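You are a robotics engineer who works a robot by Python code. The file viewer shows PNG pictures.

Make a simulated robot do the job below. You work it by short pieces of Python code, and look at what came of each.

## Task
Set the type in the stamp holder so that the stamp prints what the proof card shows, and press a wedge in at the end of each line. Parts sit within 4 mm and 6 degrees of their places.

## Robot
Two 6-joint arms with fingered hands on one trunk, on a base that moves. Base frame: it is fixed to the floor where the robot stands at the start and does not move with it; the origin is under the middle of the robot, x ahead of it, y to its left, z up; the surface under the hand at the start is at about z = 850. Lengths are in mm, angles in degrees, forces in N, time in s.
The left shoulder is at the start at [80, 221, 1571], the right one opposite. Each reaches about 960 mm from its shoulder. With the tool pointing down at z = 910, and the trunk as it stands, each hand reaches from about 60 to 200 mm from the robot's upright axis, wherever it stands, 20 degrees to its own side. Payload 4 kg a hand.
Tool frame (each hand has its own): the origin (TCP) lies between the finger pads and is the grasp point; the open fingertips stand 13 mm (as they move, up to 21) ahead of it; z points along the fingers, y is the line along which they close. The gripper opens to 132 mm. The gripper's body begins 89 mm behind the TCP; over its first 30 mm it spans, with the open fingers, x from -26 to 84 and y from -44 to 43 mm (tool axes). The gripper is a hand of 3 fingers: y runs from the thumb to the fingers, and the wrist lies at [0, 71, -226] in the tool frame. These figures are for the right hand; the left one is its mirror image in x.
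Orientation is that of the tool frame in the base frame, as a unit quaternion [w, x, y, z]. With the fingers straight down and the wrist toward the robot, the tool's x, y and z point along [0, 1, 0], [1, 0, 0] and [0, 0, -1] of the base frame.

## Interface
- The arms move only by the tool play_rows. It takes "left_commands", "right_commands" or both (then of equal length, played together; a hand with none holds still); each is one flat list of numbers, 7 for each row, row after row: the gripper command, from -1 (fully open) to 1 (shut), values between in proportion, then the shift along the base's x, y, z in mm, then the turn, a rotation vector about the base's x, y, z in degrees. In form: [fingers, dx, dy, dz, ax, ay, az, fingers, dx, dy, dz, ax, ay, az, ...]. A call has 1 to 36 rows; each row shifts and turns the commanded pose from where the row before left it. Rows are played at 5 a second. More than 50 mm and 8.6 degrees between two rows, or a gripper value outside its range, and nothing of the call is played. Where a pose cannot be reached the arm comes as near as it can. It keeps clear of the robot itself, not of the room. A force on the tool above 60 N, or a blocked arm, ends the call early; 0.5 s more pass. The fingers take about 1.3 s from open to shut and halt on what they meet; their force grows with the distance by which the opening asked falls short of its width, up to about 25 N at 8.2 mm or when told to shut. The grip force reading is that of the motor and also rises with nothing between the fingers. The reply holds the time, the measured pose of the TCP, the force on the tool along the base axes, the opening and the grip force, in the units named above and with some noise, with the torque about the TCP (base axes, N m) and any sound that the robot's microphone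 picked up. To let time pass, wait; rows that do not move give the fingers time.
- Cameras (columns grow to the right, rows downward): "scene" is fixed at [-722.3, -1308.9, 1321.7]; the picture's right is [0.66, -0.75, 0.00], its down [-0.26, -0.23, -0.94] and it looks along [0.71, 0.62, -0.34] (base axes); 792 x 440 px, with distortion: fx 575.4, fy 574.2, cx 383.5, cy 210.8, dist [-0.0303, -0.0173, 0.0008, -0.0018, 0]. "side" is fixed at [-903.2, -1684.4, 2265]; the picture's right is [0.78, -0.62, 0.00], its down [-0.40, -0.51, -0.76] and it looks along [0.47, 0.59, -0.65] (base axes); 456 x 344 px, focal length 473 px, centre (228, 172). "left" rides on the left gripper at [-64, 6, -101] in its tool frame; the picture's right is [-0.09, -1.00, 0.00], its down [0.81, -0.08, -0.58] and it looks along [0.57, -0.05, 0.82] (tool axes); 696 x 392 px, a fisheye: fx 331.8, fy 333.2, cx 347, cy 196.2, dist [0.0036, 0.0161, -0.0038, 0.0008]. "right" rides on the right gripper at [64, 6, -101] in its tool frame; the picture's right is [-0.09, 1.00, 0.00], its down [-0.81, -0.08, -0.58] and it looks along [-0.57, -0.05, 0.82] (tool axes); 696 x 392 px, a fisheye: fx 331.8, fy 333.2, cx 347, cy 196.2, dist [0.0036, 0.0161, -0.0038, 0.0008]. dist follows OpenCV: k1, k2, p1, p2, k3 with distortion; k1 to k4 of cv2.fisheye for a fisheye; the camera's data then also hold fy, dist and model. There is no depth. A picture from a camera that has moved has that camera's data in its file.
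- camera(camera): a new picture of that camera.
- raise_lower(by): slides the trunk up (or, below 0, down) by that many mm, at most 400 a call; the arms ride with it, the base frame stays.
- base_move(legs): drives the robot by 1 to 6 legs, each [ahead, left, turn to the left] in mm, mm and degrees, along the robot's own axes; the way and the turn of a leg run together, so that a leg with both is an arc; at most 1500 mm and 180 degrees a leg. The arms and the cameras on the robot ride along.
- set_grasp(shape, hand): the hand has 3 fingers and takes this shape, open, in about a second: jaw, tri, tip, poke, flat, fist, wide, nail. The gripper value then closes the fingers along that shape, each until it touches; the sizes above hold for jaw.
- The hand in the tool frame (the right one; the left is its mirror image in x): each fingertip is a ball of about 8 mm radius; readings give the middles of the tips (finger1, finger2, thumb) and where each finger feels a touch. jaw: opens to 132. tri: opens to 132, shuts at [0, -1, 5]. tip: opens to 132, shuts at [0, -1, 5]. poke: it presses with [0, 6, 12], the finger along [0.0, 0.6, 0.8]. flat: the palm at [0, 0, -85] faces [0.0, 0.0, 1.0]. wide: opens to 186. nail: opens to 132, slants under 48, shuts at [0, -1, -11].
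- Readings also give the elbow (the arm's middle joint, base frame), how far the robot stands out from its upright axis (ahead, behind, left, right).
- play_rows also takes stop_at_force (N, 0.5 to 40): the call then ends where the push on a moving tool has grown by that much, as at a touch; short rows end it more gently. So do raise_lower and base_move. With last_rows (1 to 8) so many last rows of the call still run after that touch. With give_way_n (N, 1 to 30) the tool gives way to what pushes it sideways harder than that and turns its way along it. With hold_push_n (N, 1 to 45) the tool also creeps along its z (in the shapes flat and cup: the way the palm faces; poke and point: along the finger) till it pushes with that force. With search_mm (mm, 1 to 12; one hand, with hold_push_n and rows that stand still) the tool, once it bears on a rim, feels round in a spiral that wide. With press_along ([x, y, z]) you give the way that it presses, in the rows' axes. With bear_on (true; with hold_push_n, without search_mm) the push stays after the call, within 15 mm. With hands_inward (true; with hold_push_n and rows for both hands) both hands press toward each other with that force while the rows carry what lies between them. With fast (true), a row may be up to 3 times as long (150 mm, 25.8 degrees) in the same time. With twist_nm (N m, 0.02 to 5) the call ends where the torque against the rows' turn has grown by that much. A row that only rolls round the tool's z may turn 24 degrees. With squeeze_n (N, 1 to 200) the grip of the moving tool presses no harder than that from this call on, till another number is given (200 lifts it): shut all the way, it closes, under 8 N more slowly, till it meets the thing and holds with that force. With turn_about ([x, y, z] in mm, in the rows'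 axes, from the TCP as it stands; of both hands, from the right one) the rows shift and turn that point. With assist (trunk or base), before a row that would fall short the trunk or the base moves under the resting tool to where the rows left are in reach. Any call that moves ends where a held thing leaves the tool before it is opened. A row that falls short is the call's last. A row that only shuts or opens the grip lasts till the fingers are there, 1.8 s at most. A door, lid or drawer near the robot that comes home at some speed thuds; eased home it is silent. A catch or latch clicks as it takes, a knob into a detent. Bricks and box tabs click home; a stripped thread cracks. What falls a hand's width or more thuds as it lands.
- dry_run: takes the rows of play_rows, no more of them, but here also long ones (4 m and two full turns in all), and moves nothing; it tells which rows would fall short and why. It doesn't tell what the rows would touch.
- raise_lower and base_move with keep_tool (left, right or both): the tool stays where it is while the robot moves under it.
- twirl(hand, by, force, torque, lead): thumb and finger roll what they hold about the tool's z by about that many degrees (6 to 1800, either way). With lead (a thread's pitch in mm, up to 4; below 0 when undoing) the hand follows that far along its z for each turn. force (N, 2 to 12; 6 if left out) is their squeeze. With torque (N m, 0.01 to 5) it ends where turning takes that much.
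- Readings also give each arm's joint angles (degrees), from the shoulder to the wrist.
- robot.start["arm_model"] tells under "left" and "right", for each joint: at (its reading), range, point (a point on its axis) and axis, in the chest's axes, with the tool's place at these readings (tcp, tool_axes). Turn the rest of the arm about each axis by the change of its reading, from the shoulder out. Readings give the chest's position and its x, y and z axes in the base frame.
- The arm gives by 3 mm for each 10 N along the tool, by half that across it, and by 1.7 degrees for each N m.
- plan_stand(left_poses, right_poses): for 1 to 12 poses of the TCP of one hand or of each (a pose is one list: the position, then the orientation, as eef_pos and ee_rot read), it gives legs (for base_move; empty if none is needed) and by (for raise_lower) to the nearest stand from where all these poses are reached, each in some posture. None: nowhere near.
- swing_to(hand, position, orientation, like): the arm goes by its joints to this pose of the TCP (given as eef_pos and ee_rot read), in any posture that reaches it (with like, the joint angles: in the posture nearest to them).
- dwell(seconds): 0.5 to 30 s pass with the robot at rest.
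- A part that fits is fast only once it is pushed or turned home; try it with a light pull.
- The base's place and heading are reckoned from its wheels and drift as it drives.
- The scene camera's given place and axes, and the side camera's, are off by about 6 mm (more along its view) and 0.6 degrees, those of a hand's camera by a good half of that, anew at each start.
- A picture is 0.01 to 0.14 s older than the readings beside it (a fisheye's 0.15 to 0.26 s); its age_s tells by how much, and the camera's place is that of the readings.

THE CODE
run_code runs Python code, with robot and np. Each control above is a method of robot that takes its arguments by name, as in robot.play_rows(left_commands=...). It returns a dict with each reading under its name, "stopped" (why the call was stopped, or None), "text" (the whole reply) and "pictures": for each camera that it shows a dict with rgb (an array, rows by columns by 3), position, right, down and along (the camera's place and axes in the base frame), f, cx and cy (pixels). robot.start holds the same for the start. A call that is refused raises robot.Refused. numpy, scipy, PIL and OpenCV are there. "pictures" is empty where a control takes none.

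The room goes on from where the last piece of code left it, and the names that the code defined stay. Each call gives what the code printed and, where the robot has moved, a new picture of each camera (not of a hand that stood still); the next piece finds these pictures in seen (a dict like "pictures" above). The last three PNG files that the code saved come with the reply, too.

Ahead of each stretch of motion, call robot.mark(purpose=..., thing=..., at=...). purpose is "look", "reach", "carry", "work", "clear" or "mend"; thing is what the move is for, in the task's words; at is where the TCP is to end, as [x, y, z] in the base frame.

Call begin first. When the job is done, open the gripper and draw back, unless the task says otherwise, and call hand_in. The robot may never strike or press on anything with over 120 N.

Request:
begin()

```text
The code runs in /workdir/runs/start0.
time: 0.0
left_eef_pos: [728.3, 221.0, 1058.4]
left_ee_rot: [0.175, 0.686, 0.685, 0.174]
left_contact_force: [0.1, 0.2, -0.2]
left_moment: [-0.01, -0.03, 0.01]
left_grip_width: 132.2
left_grasp_force: 0.1
left_shape: jaw
left_fingertips: [[-12.0, 74.0, 5.1], [11.8, 74.4, 4.4], [0.2, -74.7, 4.0]]
left_joint angles: [0.0, 36.5, 0.0, 60.0, 0.0, -107.7, 0.0]
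left_elbow: [333.8, 224.2, 1292.2]
right_eef_pos: [674.4, -221.9, 1055.6]
right_ee_rot: [-0.001, 0.707, 0.708, 0.0]
right_contact_force: [-0.6, 0.3, 0.5]
right_moment: [0.03, -0.02, -0.02]
right_grip_width: 132.0
right_grasp_force: 0.0
right_shape: jaw
right_fingertips: [[11.8, 74.0, 4.2], [-12.6, 73.6, 4.7], [-0.1, -74.8, 3.8]]
right_joint angles: [0.1, 58.2, 0.0, 17.5, 0.0, -115.5, -0.1]
right_elbow: [418.2, -220.1, 1407.8]
trunk travel left (down, up): [-824.0, 16.0]
robot x, y, heading: [0.9, -2.0, 0.2]
stands out: [807.0, 290.0, 293.0, 293.0]
chest position: [6.3, -0.5, 1570.4]
chest axes: [[1.0, 0.0, -0.0039], [0.0, 1.0, 0.0], [0.0039, 0.0, 1.0]]
at 0 s; pictures: scene, right, left, side
```

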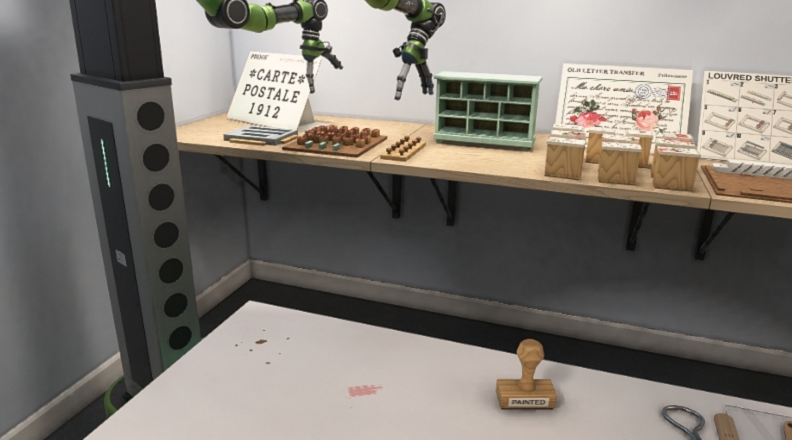

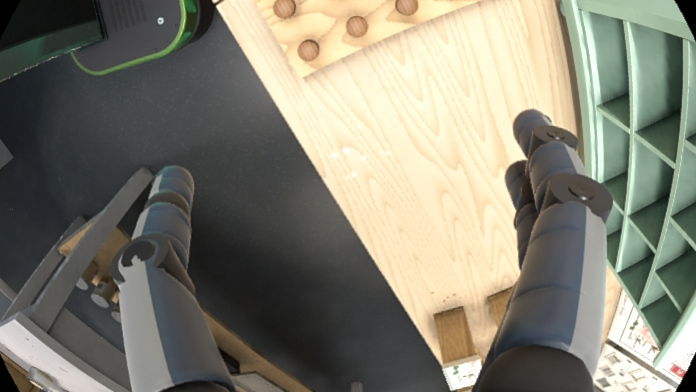

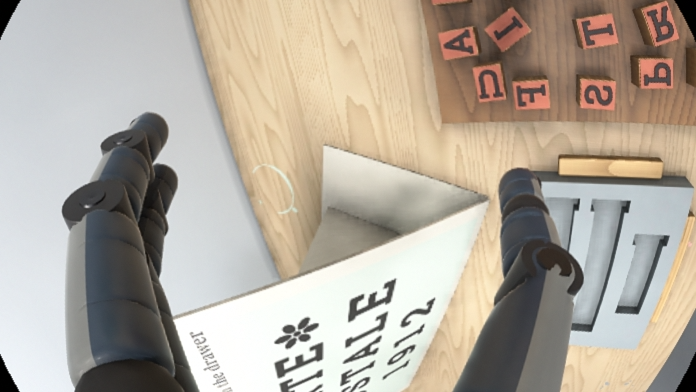

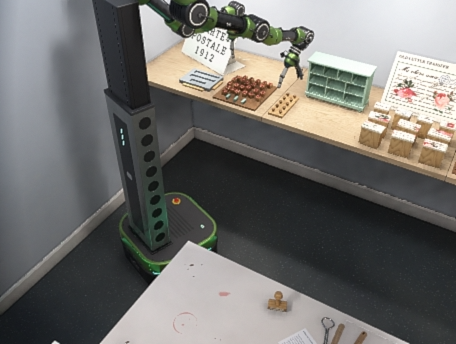

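```python
from PIL import Image
import cv2, json
print(robot.start.keys())
print(robot.start['arm_model'])
P=robot.start['pictures']
for k,v in P.items(): print(k,{a:b for a,b in v.items() if a!='rgb'})
def crop(p,box,s,name):
    im=Image.fromarray(p['rgb']).crop(box); im=im.resize((im.width*s,im.height*s),Image.LANCZOS); im.save(name)
crop(P['scene'],(200,30,450,180),5,'a.png')
crop(P['left'],(400,0,696,392),3,'b.png')
crop(P['side'],(160,10,330,130),6,'c.png')
```

```text
dict_keys(['stopped', 'text', 'time', 'left_eef_pos', 'left_ee_rot', 'left_contact_force', 'left_moment', 'left_grip_width', 'left_grasp_force', 'left_shape', 'left_fingertips', 'left_joint angles', 'left_elbow', 'right_eef_pos', 'right_ee_rot', 'right_contact_force', 'right_moment', 'right_grip_width', 'right_grasp_force', 'right_shape', 'right_fingertips', 'right_joint angles', 'right_elbow', 'trunk travel left (down, up)', 'robot x, y, heading', 'stands out', 'chest position', 'chest axes', 'pictures', 'arm_model'])
{'left': {'at': [0.0, 36.51, 0.0, 60.0, 0.0, -107.7, 0.0], 'range': [[-107.0, 107.0], [-66.0, 124.0], [0.0, 0.0], [2.0, 147.0], [-164.0, 164.0], [-115.0, 115.0], [-172.0, 172.0]], 'point': [[73.4, 220.8, 104.0], [73.8, 220.8, 0.4], [141.1, 220.8, -89.7], [328.5, 220.8, -277.4], [441.6, 220.8, -302.3], [672.6, 220.8, -275.0], [659.3, 220.8, -343.7]], 'axis': [[-0.0039, 0.0, 1.0], [0.0, -1.0, 0.0], [0.0, 0.0, 0.0], [0.0, -1.0, 0.0], [-0.9931, 0.0, -0.1172], [0.0, -1.0, -0.0001], [0.1902, -0.0001, 0.9817]], 'slides': [False, False, False, False, False, False, False], 'tcp': [720.3, 220.8, -506.6], 'tool_axes': [[0.0001, 1.0, 0.0], [0.8743, -0.0001, 0.4853], [0.4853, 0.0, -0.8743]]}, 'right': {'at': [0.06, 58.18, 0.0, 17.46, -0.04, -115.53, -0.06], 'range': [[-107.0, 107.0], [-66.0, 124.0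], [0.0, 0.0], [2.0, 147.0], [-164.0, 164.0], [-115.0, 115.0], [-172.0, 172.0]], 'point': [[73.4, -220.8, 104.0], [73.8, -220.8, 0.4], [169.6, -220.9, -58.5], [413.1, -221.2, -163.7], [510.0, -221.3, -227.2], [735.5, -221.5, -284.0], [690.8, -221.5, -337.9]], 'axis': [[0.0039, 0.0, -1.0], [-0.001, -1.0, 0.0], [0.0, 0.0, 0.0], [-0.001, -1.0, 0.0], [0.9697, -0.001, -0.2442], [-0.0008, -1.0, 0.0007], [-0.6382, 0.0, -0.7699]], 'slides': [False, False, False, False, False, False, False], 'tcp': [666.1, -221.5, -510.0], 'tool_axes': [[0.0, 1.0, -0.0001], [1.0, 0.0, 0.006], [0.006, -0.0001, -1.0]]}}
scene {'position': array([ -722.3, -1308.9,  1321.7]), 'right': array([ 0.6593, -0.7519,  0.    ]), 'down': array([-0.2587, -0.2269, -0.9389]), 'along': array([ 0.706 ,  0.619 , -0.3441]), 'f': 575.4, 'cx': 383.5, 'cy': 210.8, 'fy': 574.2, 'dist': array([-0.0303, -0.0173,  0.0008, -0.0018,  0.    ]), 'model': 'radial', 'age_s': 0.023}
right {'position': array([ 680.8, -158.9, 1155.6]), 'right': array([ 0.9958, -0.0918, -0.0035]), 'down': array([-0.0732, -0.8149,  0.575 ]), 'along': array([-0.0556, -0.5723, -0.8181]), 'f': 331.8, 'cx': 347.0, 'cy': 196.2, 'fy': 333.2, 'dist': array([ 0.0036,  0.0161, -0.0038,  0.0008]), 'model': 'fisheye', 'age_s': 0.251}
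left {'position': array([ 687.3,  155.9, 1149.8]), 'right': array([-0.8757, -0.0922, -0.4741]), 'down': array([-0.3402,  0.8144,  0.47  ]), 'along': array([ 0.3427,  0.5728, -0.7446]), 'f': 331.8, 'cx': 347.0, 'cy': 196.2, 'fy': 333.2, 'dist': array([ 0.0036,  0.0161, -0.0038,  0.0008]), 'model': 'fisheye', 'age_s': 0.197}
side {'position': array([ -903.2, -1684.4,  2265. ]), 'right': array([ 0.7824, -0.6228,  0.    ]), 'down': array([-0.4048, -0.5085, -0.76  ]), 'along': array([ 0.4733,  0.5946, -0.6499]), 'f': 472.6, 'cx': 228.0, 'cy': 172.0, 'age_s': 0.035}
at 0 s; pictures: a.png, b.png, c.png
```

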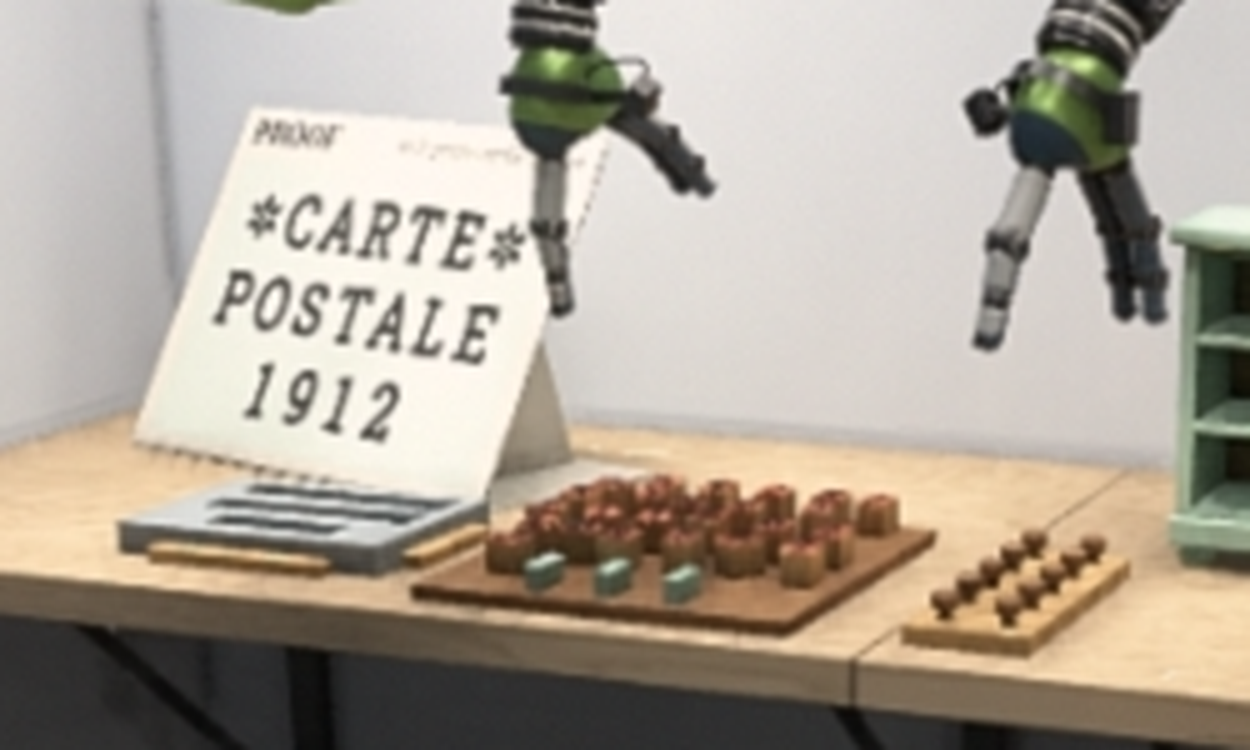

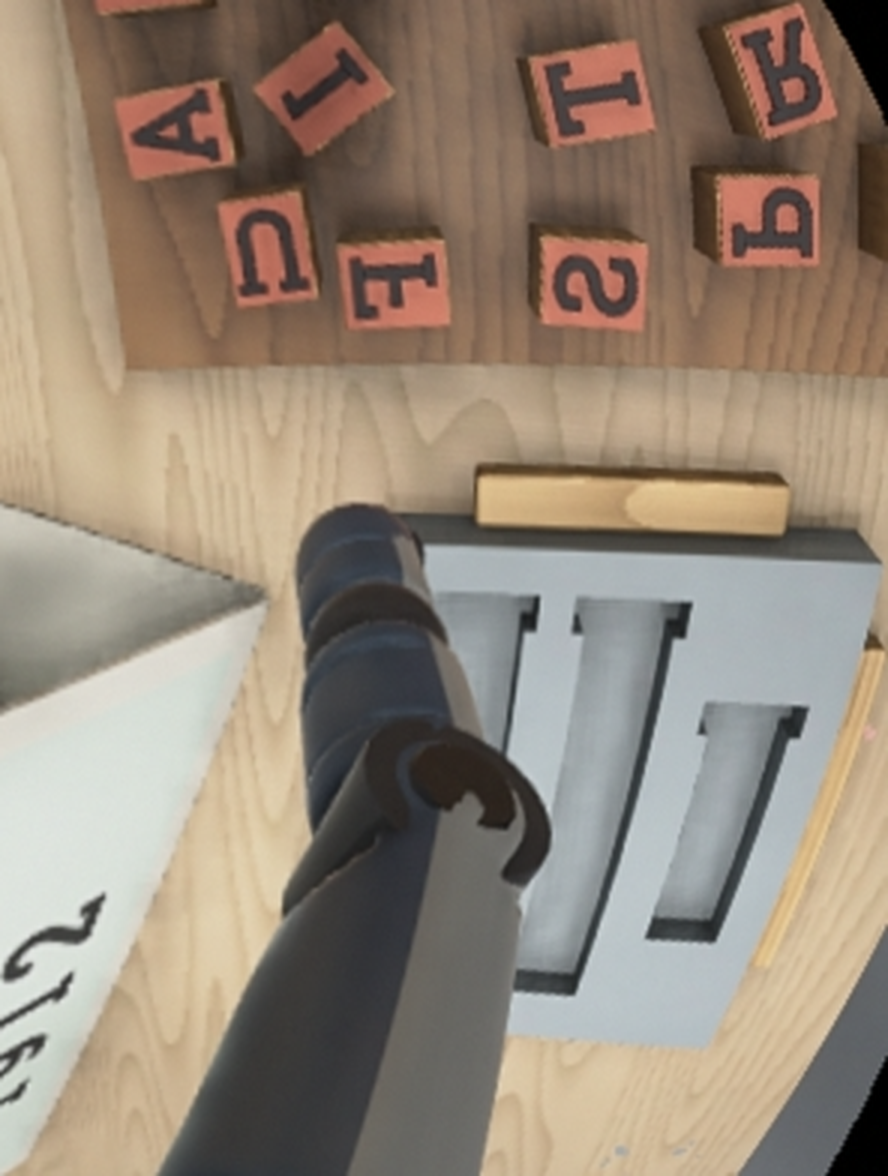

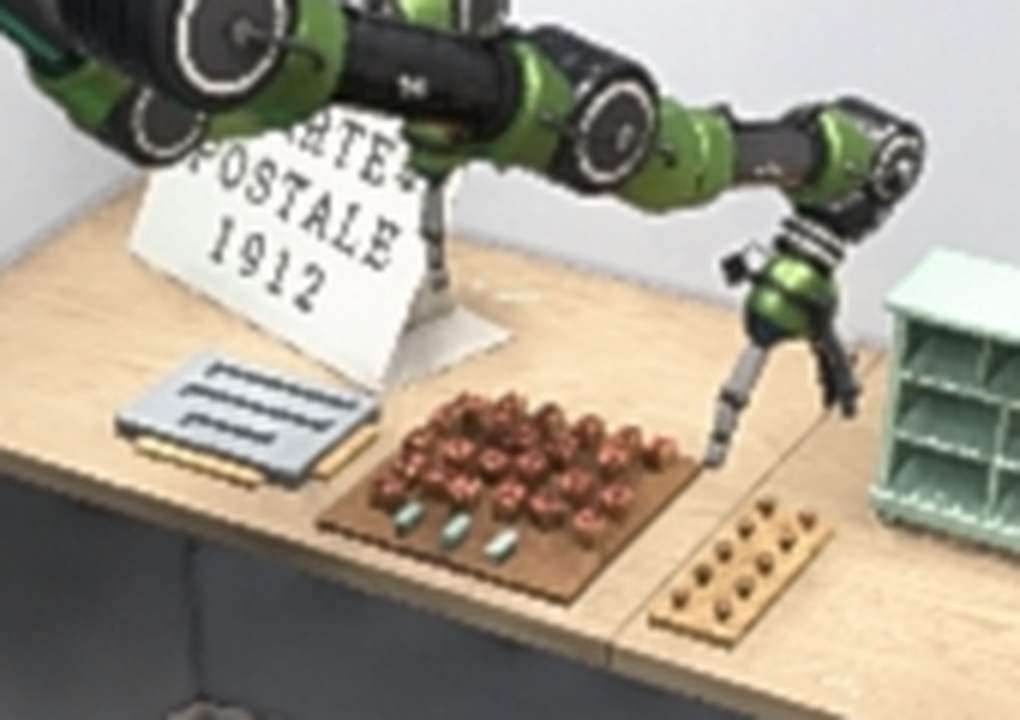

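```python
from scipy.spatial.transform import Rotation as Ro
from PIL import ImageDraw
def camR(p): 
    M=np.array([p['right'],p['down'],p['along']],float)
    u,s,vt=np.linalg.svd(M); return u@vt
def proj(p,X):
    X=np.asarray(X,float); sh=X.shape[:-1]; X=X.reshape(-1,3)
    c=(X-p['position'])@camR(p).T
    fx=p['f']; fy=p.get('fy',fx)
    if p.get('model')=='fisheye':
        r=np.hypot(c[:,0],c[:,1]); th=np.arctan2(r,c[:,2]); k=p['dist']
        td=th*(1+k[0]*th**2+k[1]*th**4+k[2]*th**6+k[3]*th**8)
        s=td/np.maximum(r,1e-9); u=c[:,0]*s; v=c[:,1]*s
    else:
        u=c[:,0]/c[:,2]; v=c[:,1]/c[:,2]
        if 'dist' in p:
            k1,k2,p1,p2,k3=p['dist']; r2=u*u+v*v; f=1+k1*r2+k2*r2**2+k3*r2**3
            u,v=u*f+2*p1*u*v+p2*(r2+2*u*u), v*f+p1*(r2+2*v*v)+2*p2*u*v
    return np.stack([u*fx+p['cx'],v*fy+p['cy']],-1).reshape(*sh,2)
def ray(p,uv):
    fx=p['f']; fy=p.get('fy',fx)
    u=(uv[0]-p['cx'])/fx; v=(uv[1]-p['cy'])/fy
    if p.get('model')=='fisheye':
        td=np.hypot(u,v); th=td; k=p['dist']
        for _ in range(20): th=td/(1+k[0]*th**2+k[1]*th**4+k[2]*th**6+k[3]*th**8)
        d=np.array([u/td*np.sin(th),v/td*np.sin(th),np.cos(th)])
    else:
        if 'dist' in p:
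            K=np.array([[fx,0,p['cx']],[0,fy,p['cy']],[0,0,1]])
            u,v=cv2.undistortPoints(np.array([[uv]],float),K,np.array(p['dist']))[0,0]
        d=np.array([u,v,1.]); d/=np.linalg.norm(d)
    return d@camR(p)
def hit(p,uv,z):
    d=ray(p,uv); return p['position']+d*(z-p['position'][2])/d[2]
def tri(obs):
    A=np.zeros((3,3)); b=np.zeros(3)
    for p,uv in obs:
        d=ray(p,uv); M=np.eye(3)-np.outer(d,d); A+=M; b+=M@p['position']
    X=np.linalg.solve(A,b); return X,[np.round(proj(p,X)-uv,1) for p,uv in obs]
def ortho(p,z,xr,yr,s=4):
    # picture: up=+x, left=+y
    xs=xr[1]-(np.arange(int((xr[1]-xr[0])*s))+.5)/s; ys=yr[1]-(np.arange(int((yr[1]-yr[0])*s))+.5)/s
    X,Y=np.meshgrid(xs,ys,indexing='ij'); uv=proj(p,np.stack([X,Y,np.full_like(X,z)],-1)).astype(np.float32)
    return cv2.remap(p['rgb'],uv[...,0],uv[...,1],cv2.INTER_CUBIC)
def orth_save(p,z,xr,yr,s,name,step=20,pts=None,lines=False):
    im=Image.fromarray(ortho(p,z,xr,yr,s)); d=ImageDraw.Draw(im)
    for x in range(int(np.ceil(xr[0]/step)*step),int(xr[1])+1,step):
        r=(xr[1]-x)*s; d.line([(0,r),(im.width if lines else 12,r)],fill=(0,0,255)); d.text((14,r-5),str(x),fill=(0,0,255))
    for y in range(int(np.ceil(yr[0]/step)*step),int(yr[1])+1,step):
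        c=(yr[1]-y)*s; d.line([(c,0),(c,im.height if lines else 12)],fill=(0,0,255)); d.text((c-8,14),str(y),fill=(0,0,255))
    if pts is not None:
        for q in pts:
            c=(yr[1]-q[1])*s; r=(xr[1]-q[0])*s; d.line([(c-5,r),(c+5,r)],fill=(0,255,0)); d.line([(c,r-5),(c,r+5)],fill=(0,255,0))
    im.save(name)
# corners of holder top / board
sc=P['scene']; sd=P['side']; L=P['left']
print('holder near right top',tri([(sc,(200+380/5,30+545/5)),(sd,(160+300/6,10+474/6)),(L,(400+880/3,562/3))]))
print('holder near left top',tri([(sc,(200+120/5,30+523/5)),(sd,(160+115/6,10+420/6)),(L,(400+713/3,1047/3))]))
print('card corner',tri([(sc,(200+490/5,30+500/5)),(sd,(160+382/6,10+390/6)),(L,(400+266/3,597/3))]))
print('board near left',tri([(sc,(200+413/5,30+588/5)),(sd,(160+317/6,10+520/6))]))
print('board near right',tri([(sc,(200+790/5,30+622/5)),(sd,(160+568/6,10+596/6))]))
print('board far right',tri([(sc,(200+937/5,30+532/5)),(sd,(160+703/6,10+460/6))]))
print('card top right',tri([(sc,(200+612/5,30+125/5)),(L,(174,318))]))
orth_save(L,870,(440,760),(-20,400),3,'a.png')
orth_save(sd,880,(400,800),(-200,420),2,'b.png')
orth_save(sc,880,(400,800),(-200,420),2,'c.png')
```

```text
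holder near right top (array([486.29057915, 228.99006719, 872.4282359 ]), [array([2. , 1.6]), array([-0.3, -0.5]), array([2.7, 6. ])])
holder near left top (array([408.48993827, 426.97748545, 871.91793875]), [array([0.9, 1.6]), array([-0.2, -0.7]), array([1.1, 1.7])])
card corner (array([663.93716418, 323.7267245 , 861.17118981]), [array([1.5, 1.6]), array([ 0.3, -0.7]), array([3.7, 6.4])])
board near left (array([451.73935172, 158.66098052, 865.69935454]), [array([0.9, 0.1]), array([-0.5, -0.1])])
board near right (array([553.15452908, -84.65048456, 864.31001906]), [array([0.3, 0. ]), array([-0.1, -0. ])])
board far right (array([813.23122534,  17.03040861, 862.81483502]), [array([0.4, 0.1]), array([-0.2, -0.1])])
card top right (array([ 766.93363209,  279.70359227, 1127.26062181]), [array([3. , 2.4]), array([ 2. , 32.1])])
at 0 s; pictures: a.png, b.png, c.png
```

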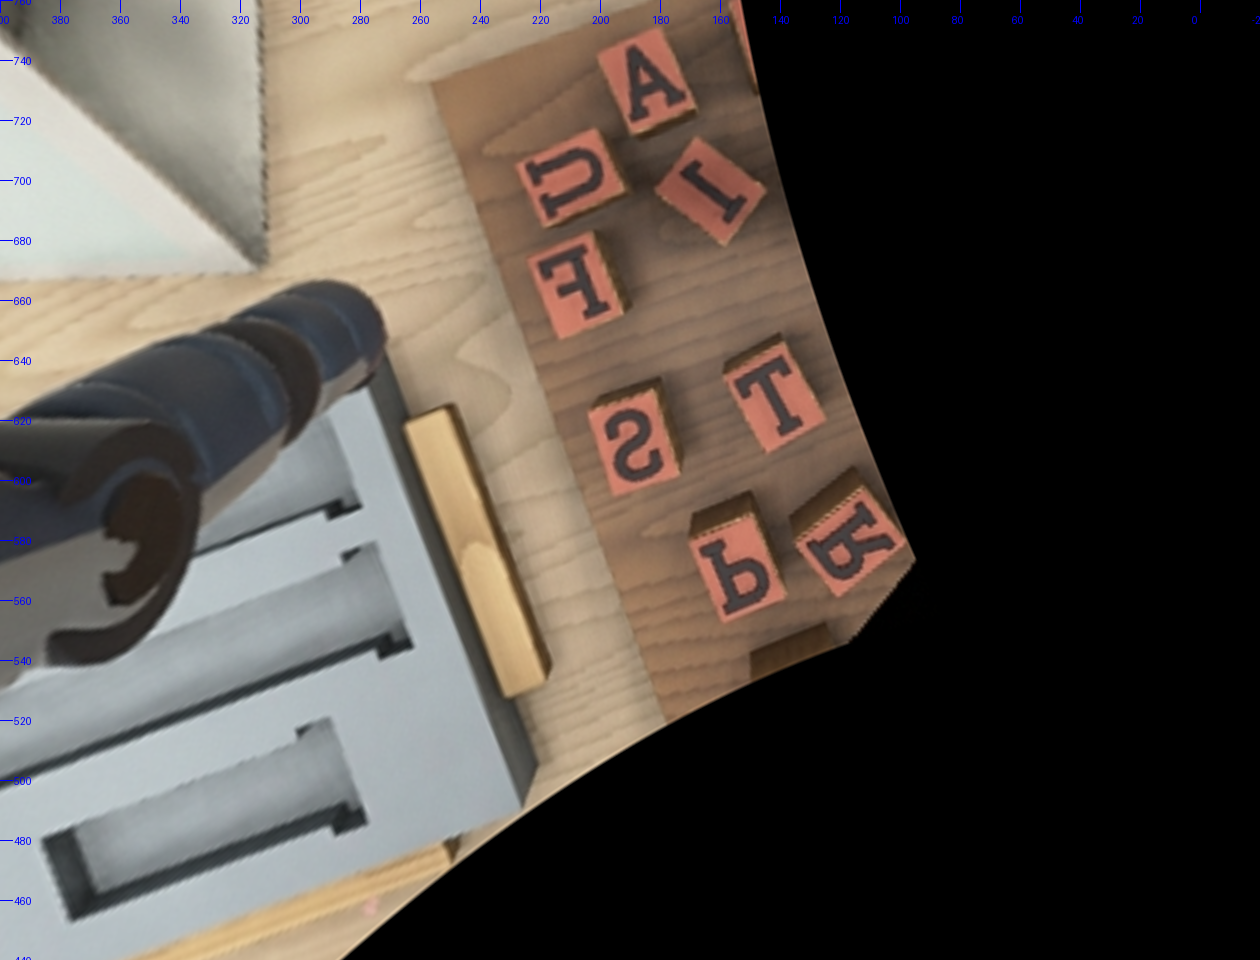

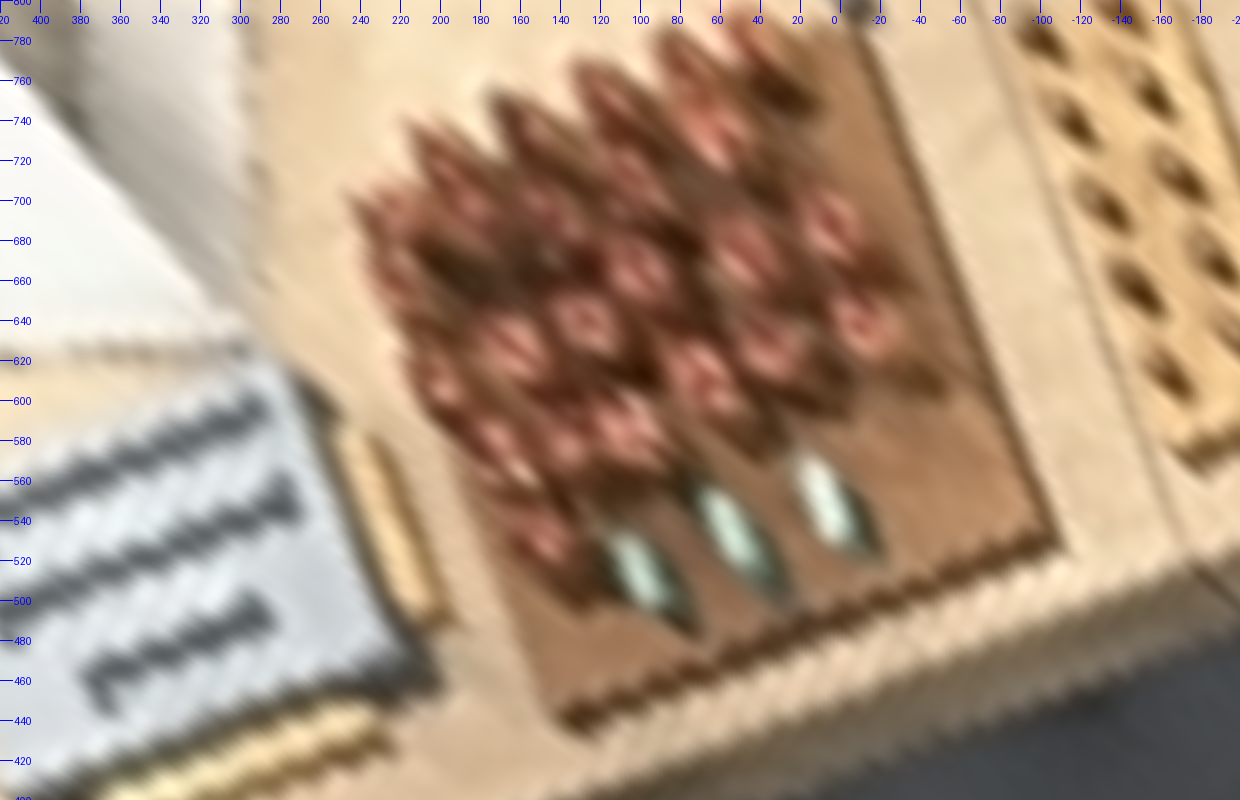

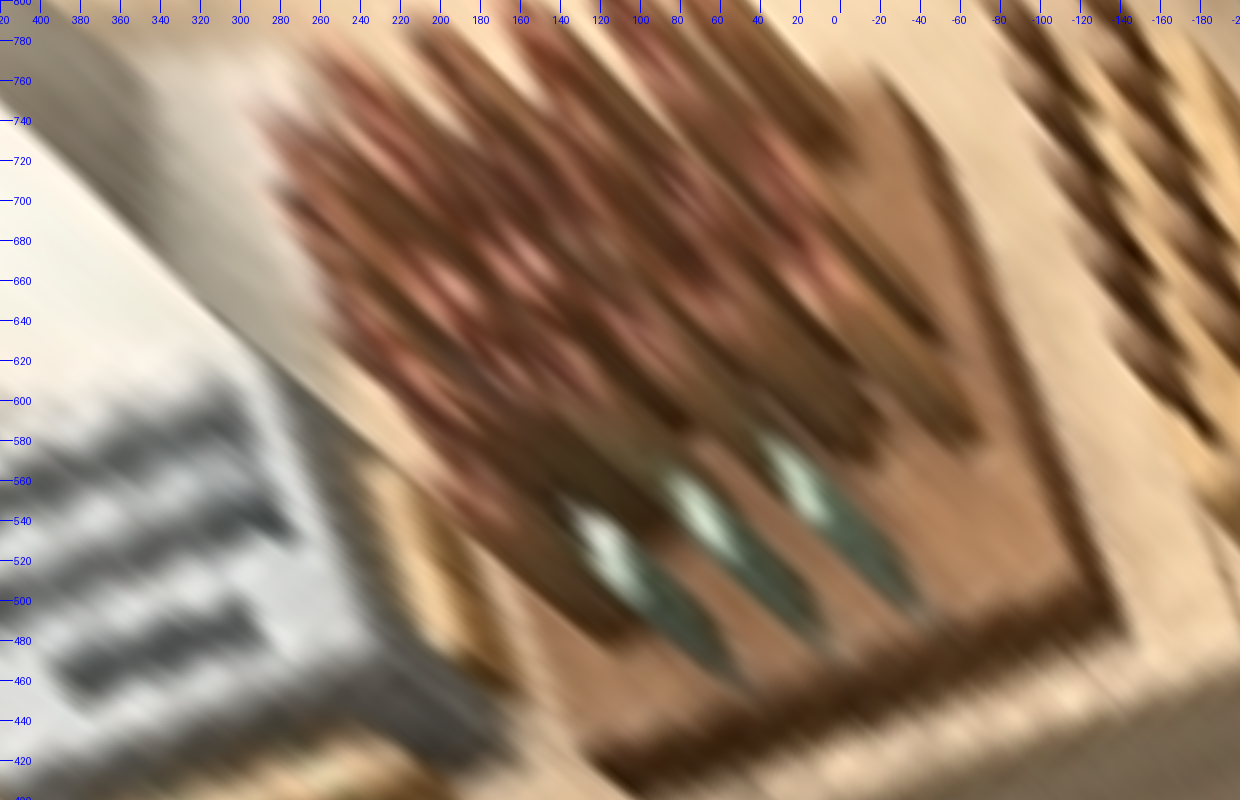

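```python
from scipy.optimize import least_squares
AM=robot.start['arm_model']
def fk(hand,q,chest,axes=None):
    m=AM[hand]; R=np.eye(3); t=np.zeros(3); pts=[]
    for i in range(7):
        a=np.array(m['axis'][i]); p=np.array(m['point'][i]); pts.append(R@p+t)
        if np.linalg.norm(a)<.5: continue
        Ri=Ro.from_rotvec(a/np.linalg.norm(a)*np.radians(q[i]-m['at'][i])).as_matrix()
        t=R@(p-Ri@p)+t; R=R@Ri
    A=np.array(robot.start['chest axes']).T if axes is None else np.array(axes).T
    return A@(R@np.array(m['tcp'])+t)+chest, A@R@np.array(m['tool_axes']).T, np.array([A@p+chest for p in pts])
def q2R(q): return Ro.from_quat([q[1],q[2],q[3],q[0]]).as_matrix()
def R2q(R): q=Ro.from_matrix(R).as_quat(); return [q[3],q[0],q[1],q[2]]
def Rdown(yaw): # tool y heading = yaw (deg, base)
    c,s=np.cos(np.radians(yaw)),np.sin(np.radians(yaw))
    return np.array([[-s,c,0],[c,s,0],[0,0,-1]]).T
idx=[0,1,3,4,5,6]
def ik(hand,pos,R,chest,q0):
    rg=np.array(AM[hand]['range'])[idx]
    def f(x):
        q=np.zeros(7); q[idx]=x; p,Rr,_=fk(hand,q,chest)
        return np.r_[p-pos,Ro.from_matrix(Rr@R.T).as_rotvec()*300]
    x0=np.clip(np.array(q0,float)[idx],rg[:,0]+.01,rg[:,1]-.01)
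    r=least_squares(f,x0,bounds=(rg[:,0],rg[:,1]),max_nfev=60)
    q=np.zeros(7); q[idx]=r.x; return q,np.linalg.norm(r.fun)
ch0=np.array(robot.start['chest position'])
print(fk('left',robot.start['left_joint angles'],ch0)[:2])
for dz in (-150,-250,-350):
  ch=ch0+[0,0,dz]
  for name,pos in [('hold r1 L',[545,440,895]),('hold r1 R',[605,290,895]),('hold r3',[475,330,895]),('board far R',[770,50,895]),('board near',[520,80,895]),('board farL',[720,200,895])]:
    out=[]
    for sgn in (1,-1):
        q=[0,40,0,50,0,-105,0]; o=[]
        for yaw in range(0,211,15):
            q,e=ik('left',np.array(pos,float),Rdown(sgn*yaw),ch,q); o.append((sgn*yaw,e<1))
        out+=o
    out=sorted(set(out))
    print(dz,name.ljust(12),''.join('#' if ok else '.' for y,ok in out))
print('yaw from -210 to 210 step 15')
```

```text
(array([ 724.53532193,  220.3       , 1060.87834733]), array([[ 9.99999304e-05,  8.76276762e-01,  4.81737298e-01],
       [ 1.00000000e+00, -1.00000000e-04,  0.00000000e+00],
       [-4.07453286e-07,  4.81737298e-01, -8.76276762e-01]]))
-150 hold r1 L    .....#######.................
-150 hold r1 R    ...########..................
-150 hold r3      .............................
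-150 board far R  .............................
-150 board near   .............................
-150 board farL   .............................
-250 hold r1 L    .............................
-250 hold r1 R    .............................
-250 hold r3      .............................
-250 board far R  .............................
-250 board near   .............................
-250 board farL   ...........#.....#...........
-350 hold r1 L    .............................
-350 hold r1 R    .............................
-350 hold r3      .............................
-350 board far R  .......#.....................
-350 board near   .............................
-350 board farL   .............................
yaw from -210 to 210 step 15
at 0 s; pictures: none, as the robot has not moved
```

```python
print('card top right',tri([(sc,(200+612/5,30+125/5)),(L,(174,318))]))
for z in (1040,1060,1080,1100): print(z,hit(L,(174,318),z).round(),proj(sc,hit(L,(174,318),z)).round(1), hit(sc,(250.5,51.5),z).round())
print('card bottom left',tri([(sc,(200+133/5,30+440/5)),(sd,(160+130/6,10+250/6))]))
print(hit(L,(489,199),852),hit(sc,(200+490/5,30+500/5),852),hit(sd,(160+382/6,10+390/6),852))
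crop(P['left'],(140,130,520,392),3,'a.png')
crop(P['right'],(200,0,696,200),2,'b.png')
```

```text
card top right (array([ 766.93363209,  279.70359227, 1127.26062181]), [array([3. , 2.4]), array([ 2. , 32.1])])
1040 [ 994.  566. 1040.] [318.7  70.5] [1412. 1615. 1040.]
1060 [ 938.  491. 1060.] [320.9  68.1] [1261. 1408. 1060.]
1080 [ 882.  417. 1080.] [323.2  65.5] [1109. 1200. 1080.]
1100 [ 826.  342. 1100.] [325.7  62.6] [ 958.  992. 1100.]
card bottom left (array([621.93960138, 721.08118204, 868.47309365]), [array([1.2, 0. ]), array([-0.8, -0. ])])
[668.85527477 323.4675849  852.        ] [706.63735536 382.43259649 852.        ] [667.92834496 331.47103921 852.        ]
at 0 s; pictures: a.png, b.png
```

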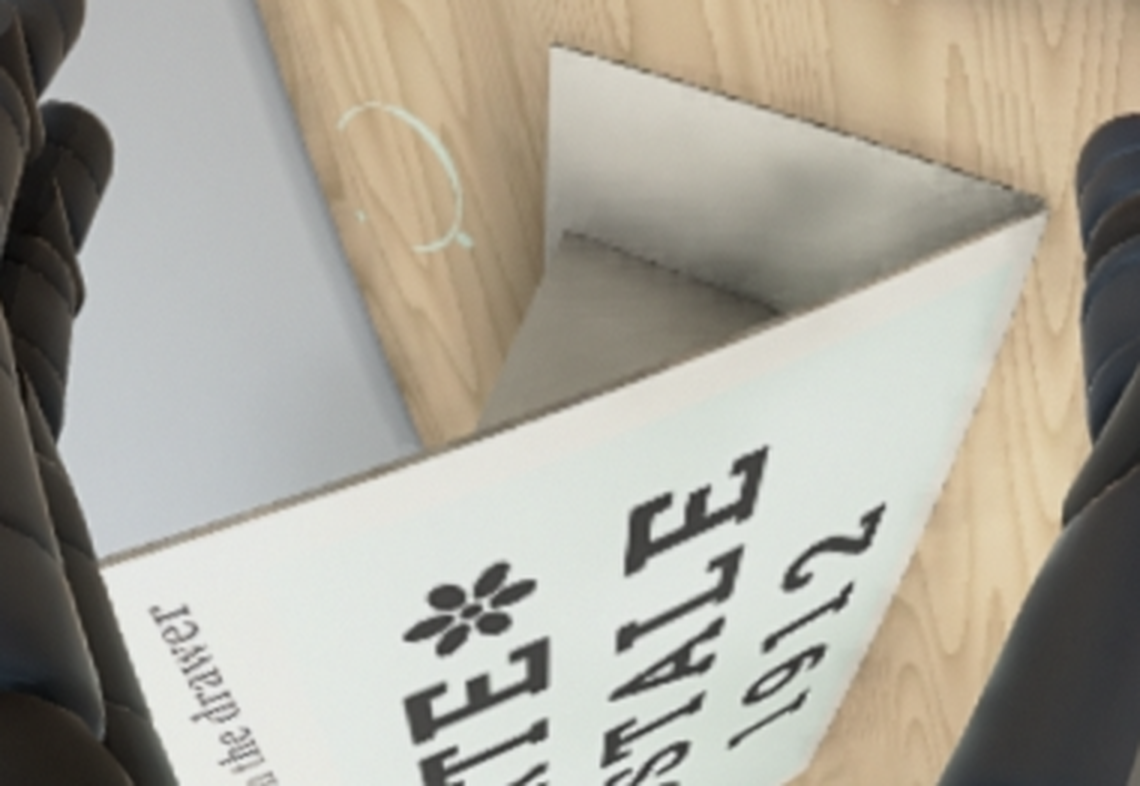

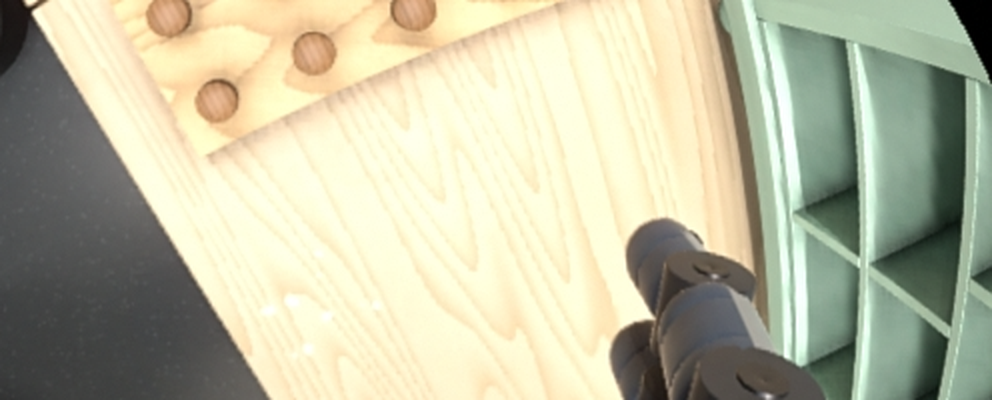

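```python
for h in ('left','right'):
    p,R,pts=fk(h,np.zeros(7),np.zeros(3),np.eye(3)); print(h,p.round(1),R.round(3).tolist(),pts.round(1).tolist())
    p,R,pts=fk(h,AM[h]['at'],np.zeros(3),np.eye(3)); print('wrist in tool',(R.T@(pts[5]-p)).round(1),(R.T@(pts[6]-p)).round(1), R.T@np.array(AM[h]['axis'][6]))
print(robot.plan_stand(left_poses=[[545,440,895]+R2q(Rdown(21)),[770,50,895]+R2q(Rdown(21)),[475,330,895]+R2q(Rdown(21))])['text'])
print(robot.plan_stand(left_poses=[[545,440,895]+R2q(Rdown(201)),[770,50,895]+R2q(Rdown(201)),[475,330,895]+R2q(Rdown(201))])['text'])
```

```text
left [ 168.3  220.8 -934.5] [[0.0, 0.763, 0.646], [1.0, -0.0, -0.0], [-0.0, 0.646, -0.763]] [[73.4, 220.8, 104.0], [73.8, 220.8, 0.4], [74.3, 220.8, -112.1], [113.2, 220.8, -374.4], [75.7, 220.8, -484.0], [76.6, 220.8, -716.6], [76.9, 220.8, -786.5]]
wrist in tool [  -0.    70.7 -225.6] [  -0.    25.7 -172. ] [-8.0980000e-05  6.4271088e-01 -7.6599625e-01]
right [ 168.4 -220.8 -934.5] [[-0.0, 0.763, 0.646], [1.0, 0.0, -0.0], [-0.0, 0.646, -0.763]] [[73.4, -220.8, 104.0], [73.8, -220.8, 0.4], [74.3, -220.8, -112.1], [113.3, -220.9, -374.4], [75.8, -220.9, -484.0], [76.7, -220.8, -716.6], [76.9, -220.8, -786.6]]
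wrist in tool [  -0.    70.8 -225.6] [  -0.    25.7 -172. ] [ 7.699000e-05 -6.428194e-01  7.660708e-01]
legs: [[450.0, 0.0, 0.0]]
by: 0.0
legs: [[150.0, -75.0, 0.0]]
by: -200.0
at 0 s; pictures: scene, side
```

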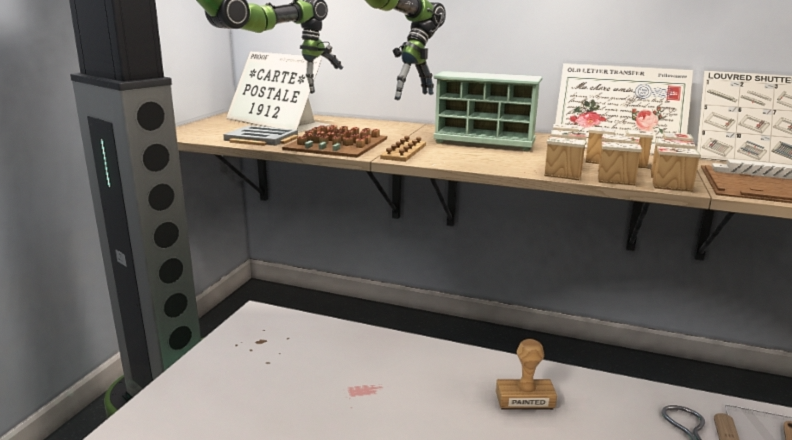

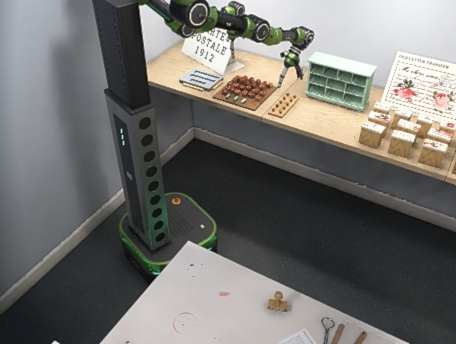

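```python
def ikc(hand,pos,R,chest,head=0.):
    """closed form; returns list of (q, margin). chest = position, head = base heading"""
    Rz=Ro.from_euler('z',head,degrees=True).as_matrix()
    p=Rz.T@(np.array(pos,float)-chest); R=Rz.T@R
    sy=220.8 if hand=='left' else -220.8
    w=p+R@np.array([0,70.7,-225.6])-np.array([73.8,sy,0.4])
    a1=np.arctan2(w[1],w[0]); r=np.hypot(w[0],w[1]); z=w[2]
    l1=np.hypot(39.4,374.8); l2=np.hypot(36.6,342.2); o1=np.arctan2(39.4,374.8); o2=np.arctan2(-36.6,342.2)
    D=np.hypot(r,z); c=(D*D-l1*l1-l2*l2)/(2*l1*l2)
    if c>1: return []
    e=np.arccos(max(c,-1)); ua=np.arctan2(r,-z)-np.arctan2(l2*np.sin(e),l1+l2*np.cos(e))
    q2=ua-o1; q4=ua+e-o2-q2
    Rf=Ro.from_euler('z',a1).as_matrix()@Ro.from_euler('y',-(q2+q4)).as_matrix()
    R0=np.array([[0,0.763,0.646],[1,0,0],[0,0.646,-0.763]]); u,s,vt=np.linalg.svd(R0); R0=u@vt
    W=Rf.T@R@R0.T
    a,b,cc=Ro.from_matrix(W).as_euler('ZYZ')
    out=[]
    for (A,B,C) in ((a,b,cc),(a+np.pi,-b,cc+np.pi)):
        sg=1 if hand=='left' else -1
        q=np.degrees([sg*a1,q2,0,q4,sg*A,-B,sg*C]); q[4]=(q[4]+180)%360-180; q[6]=(q[6]+180)%360-180
        rg=np.array(AM[hand]['range']); m=np.minimum(q-rg[:,0],rg[:,1]-q); m[2]=99; m[3]=min(q[3]-22,rg[3,1]-q[3])
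        out.append((q,m.min()))
    return out
for h in ('left','right'):
  for q in ([10,40,0,50,30,-60,40],[-20,30,0,70,-100,50,140]):
    p,R,_=fk(h,q,np.zeros(3),np.eye(3)); print(h,q,[ (a.round(0).tolist(),round(m)) for a,m in ikc(h,p,R,np.zeros(3))])
PT=[('hold r1 L',[545,440,895]),('hold r1 R',[605,290,895]),('hold r3',[475,330,895]),('board far R',[770,50,895]),('board near',[520,80,895]),('board farL',[720,200,895]),('board nearR',[620,-20,895])]
def rmap(hand,ch,head=0):
    for name,pos in PT:
        s=''
        for yaw in range(0,360,10):
            o=ikc(hand,pos,Rdown(yaw),ch,head); a=[q for q,m in o if m>2]
            s+= '.' if not a else ('B' if len(a)==2 else ('n' if a[0][5]<0 else 'p'))
        print(name.ljust(12),s)
for d in ([0,0,-150],[0,0,-300],[100,0,-100],[100,0,-200],[150,-75,-200],[200,0,-100]):
    print(d); rmap('left',ch0+d)
```

```text
left [10, 40, 0, 50, 30, -60, 40] [([10.0, 40.0, 0.0, 50.0, 30.0, -60.0, 40.0], 28), ([10.0, 40.0, 0.0, 50.0, -150.0, 60.0, -140.0], 14)]
left [-20, 30, 0, 70, -100, 50, 140] [([-20.0, 30.0, 0.0, 70.0, 80.0, -50.0, -40.0], 48), ([-20.0, 30.0, 0.0, 70.0, -100.0, 50.0, 140.0], 32)]
right [10, 40, 0, 50, 30, -60, 40] [([10.0, 40.0, 0.0, 50.0, 30.0, -60.0, 40.0], 28), ([10.0, 40.0, 0.0, 50.0, -150.0, 60.0, -140.0], 14)]
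right [-20, 30, 0, 70, -100, 50, 140] [([-20.0, 30.0, 0.0, 70.0, 80.0, -50.0, -40.0], 48), ([-20.0, 30.0, 0.0, 70.0, -100.0, 50.0, 140.0], 32)]
[0, 0, -150]
hold r1 L    ..........BBBBBBBBBn..nBBBBBBBBB....
hold r1 R    ........BBBBBBBBBn..nnBBBBBBBB......
hold r3      ..........BBBBBBBBn..nBBBBBBBB......
board far R  ..............Bn..nB................
board near   .......BBBBBBBnn..nBBBBBBBB.........
board farL   .........BBBBBBBnn.nBBBBBBBB........
board nearR  .BBBBBBBBBBBBBn..nBBBBBBBBBBBBB.....
[0, 0, -300]
hold r1 L    .............BBBBBBn..nnBBBBB.......
hold r1 R    ...........BBBBBBn..nnBBBBB.........
hold r3      ..............BBBBn..nBBBB..........
board far R  .........BBBBBBn..nnBBBBB...........
board near   ..........BBBBnn..nBBBBB............
board farL   ........BBBBBBBBn..nnBBBBBBBB.......
board nearR  .......BBBBBBBn..nnBBBBBB...........
[100, 0, -100]
hold r1 L    ...........BBBBBBBBnn.nnBBBBBBBB....
hold r1 R    .........BBBBBBBBnn.nnBBBBBBBB......
hold r3      ..........BBBBBBBBBn.nBBBBBBBBB.....
board far R  .......BBBBBBBBn..nBBBBBBBB.........
board near   ......BBBBBBBBnn.nBBBBBBBBB.........
board farL   .....BBBBBBBBBBBnn.nBBBBBBBBBBB.....
board nearR  ....BBBBBBBBBnn.nnBBBBBBBBB.........
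[100, 0, -200]
hold r1 L    .............BBBBBBnn..nBBBBBB......
hold r1 R    ...........BBBBBBnn.nnBBBBBB........
hold r3      ............BBBBBBnn.nnBBBBBB.......
board far R  .....BBBBBBBBBBn..nBBBBBBBBBB.......
board near   ........BBBBBBn..nnBBBBBB...........
board farL   ........BBBBBBBBn..nnBBBBBBB........
board nearR  ......BBBBBBBnn..nBBBBBBB...........
[150, -75, -200]
hold r1 L    ..............BBBBBBnn..nBBBBBBB....
hold r1 R    ............BBBBBBnn..nBBBBBB.......
hold r3      ..............BBBBBBn..nBBBBBB......
board far R  .......BBBBBBBBnn.nnBBBBBBBB........
board near   .........BBBBBBn..nBBBBBB...........
board farL   ..........BBBBBBBn..nnBBBBBB........
board nearR  ........BBBBBBn..nnBBBBBB...........
[200, 0, -100]
hold r1 L    ............BBBBBBBBnn.nBBBBBBBBB...
hold r1 R    ..........BBBBBBBBn.nnBBBBBBBB......
hold r3      ...........BBBBBBBBBn.nBBBBBBBB.....
board far R  ....BBBBBBBBBBnn.nnBBBBBBBBBB.......
board near   .....BBBBBBBBBn.nBBBBBBBBB..........
board farL   .......BBBBBBBBBn..nBBBBBBBBB.......
board nearR  ....BBBBBBBBBn..nBBBBBBBBB..........
at 0 s; pictures: none, as the robot has not moved
```

```python
import time
a0=np.radians(21.5); U=np.array([np.cos(a0),np.sin(a0),0]); V=np.array([-np.sin(a0),np.cos(a0),0])
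def uv(p): p=np.asarray(p,float); return np.array([p@U,p@V,p[2]]).round(1)
Rr=P['right']
print('front edge',[uv(hit(Rr,q,850)) for q in [(218,5),(330,190),(440,385)]])
print('back edge',[uv(hit(L,q,850)) for q in [(190,5),(225,135),(280,278)]])
print('cabinet foot',[uv(hit(Rr,q,850)) for q in [(563,15),(590,200)]], uv(tri([(sc,(435,76)),(sd,(308,59))])[0]))
for z in (1090,1100,1105,1110): print(z,uv(hit(L,(174,318),z)), proj(sd,hit(L,(174,318),z)), proj(sc,hit(L,(174,318),z)))
im=Image.fromarray(sd['rgb']).resize((456*3,344*3),Image.LANCZOS); d=ImageDraw.Draw(im)
for z in (0,250,850,1200):
    for hx in (100,):
        q=proj(sd,np.array([[hx,100,z],[hx,-100,z],[-hx,-100,z],[-hx,100,z],[hx,100,z]]))*3; d.line([tuple(a) for a in q],fill=(255,0,0))
q=proj(sd,np.array([[290,293,0],[290,-293,0],[-290,-293,0],[-290,293,0],[290,293,0]]))*3; d.line([tuple(a) for a in q],fill=(255,255,0))
im.save('a.png')
im=Image.fromarray(sc['rgb']).resize((792*2,440*2),Image.LANCZOS); d=ImageDraw.Draw(im)
for z in (0,250,850,1200):
    q=proj(sc,np.array([[100,100,z],[100,-100,z],[-100,-100,z],[-100,100,z],[100,100,z]]))*2; d.line([tuple(a) for a in q],fill=(255,0,0))
im.save('b.png')
```

```text
front edge [array([ 468. , -347.9,  850. ]), array([ 464.4, -572.7,  850. ]), array([  428.8, -1179.5,   850. ])]
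back edge [array([1083.9, -237.8,  850. ]), array([1093.7,  -40.5,  850. ]), array([1096.3,  225. ,  850. ])]
cabinet foot [array([ 765.1, -490.2,  850. ]), array([ 774.1, -744.5,  850. ])] [ 753.9 -452.8 1084.9]
1090 [ 933.7   39.7 1090. ] [243.02679374  26.7197366 ] [324.4349702   64.08018377]
1100 [ 894.    15.2 1100. ] [243.49555266  28.38466059] [325.72714911  62.6358294 ]
1105 [ 874.2    3.  1105. ] [243.73527058  29.23608357] [326.3938774   61.89064197]
1110 [ 854.4   -9.3 1110. ] [243.97865638  30.10053403] [327.07495672  61.12945638]
at 0 s; pictures: a.png, b.png
```

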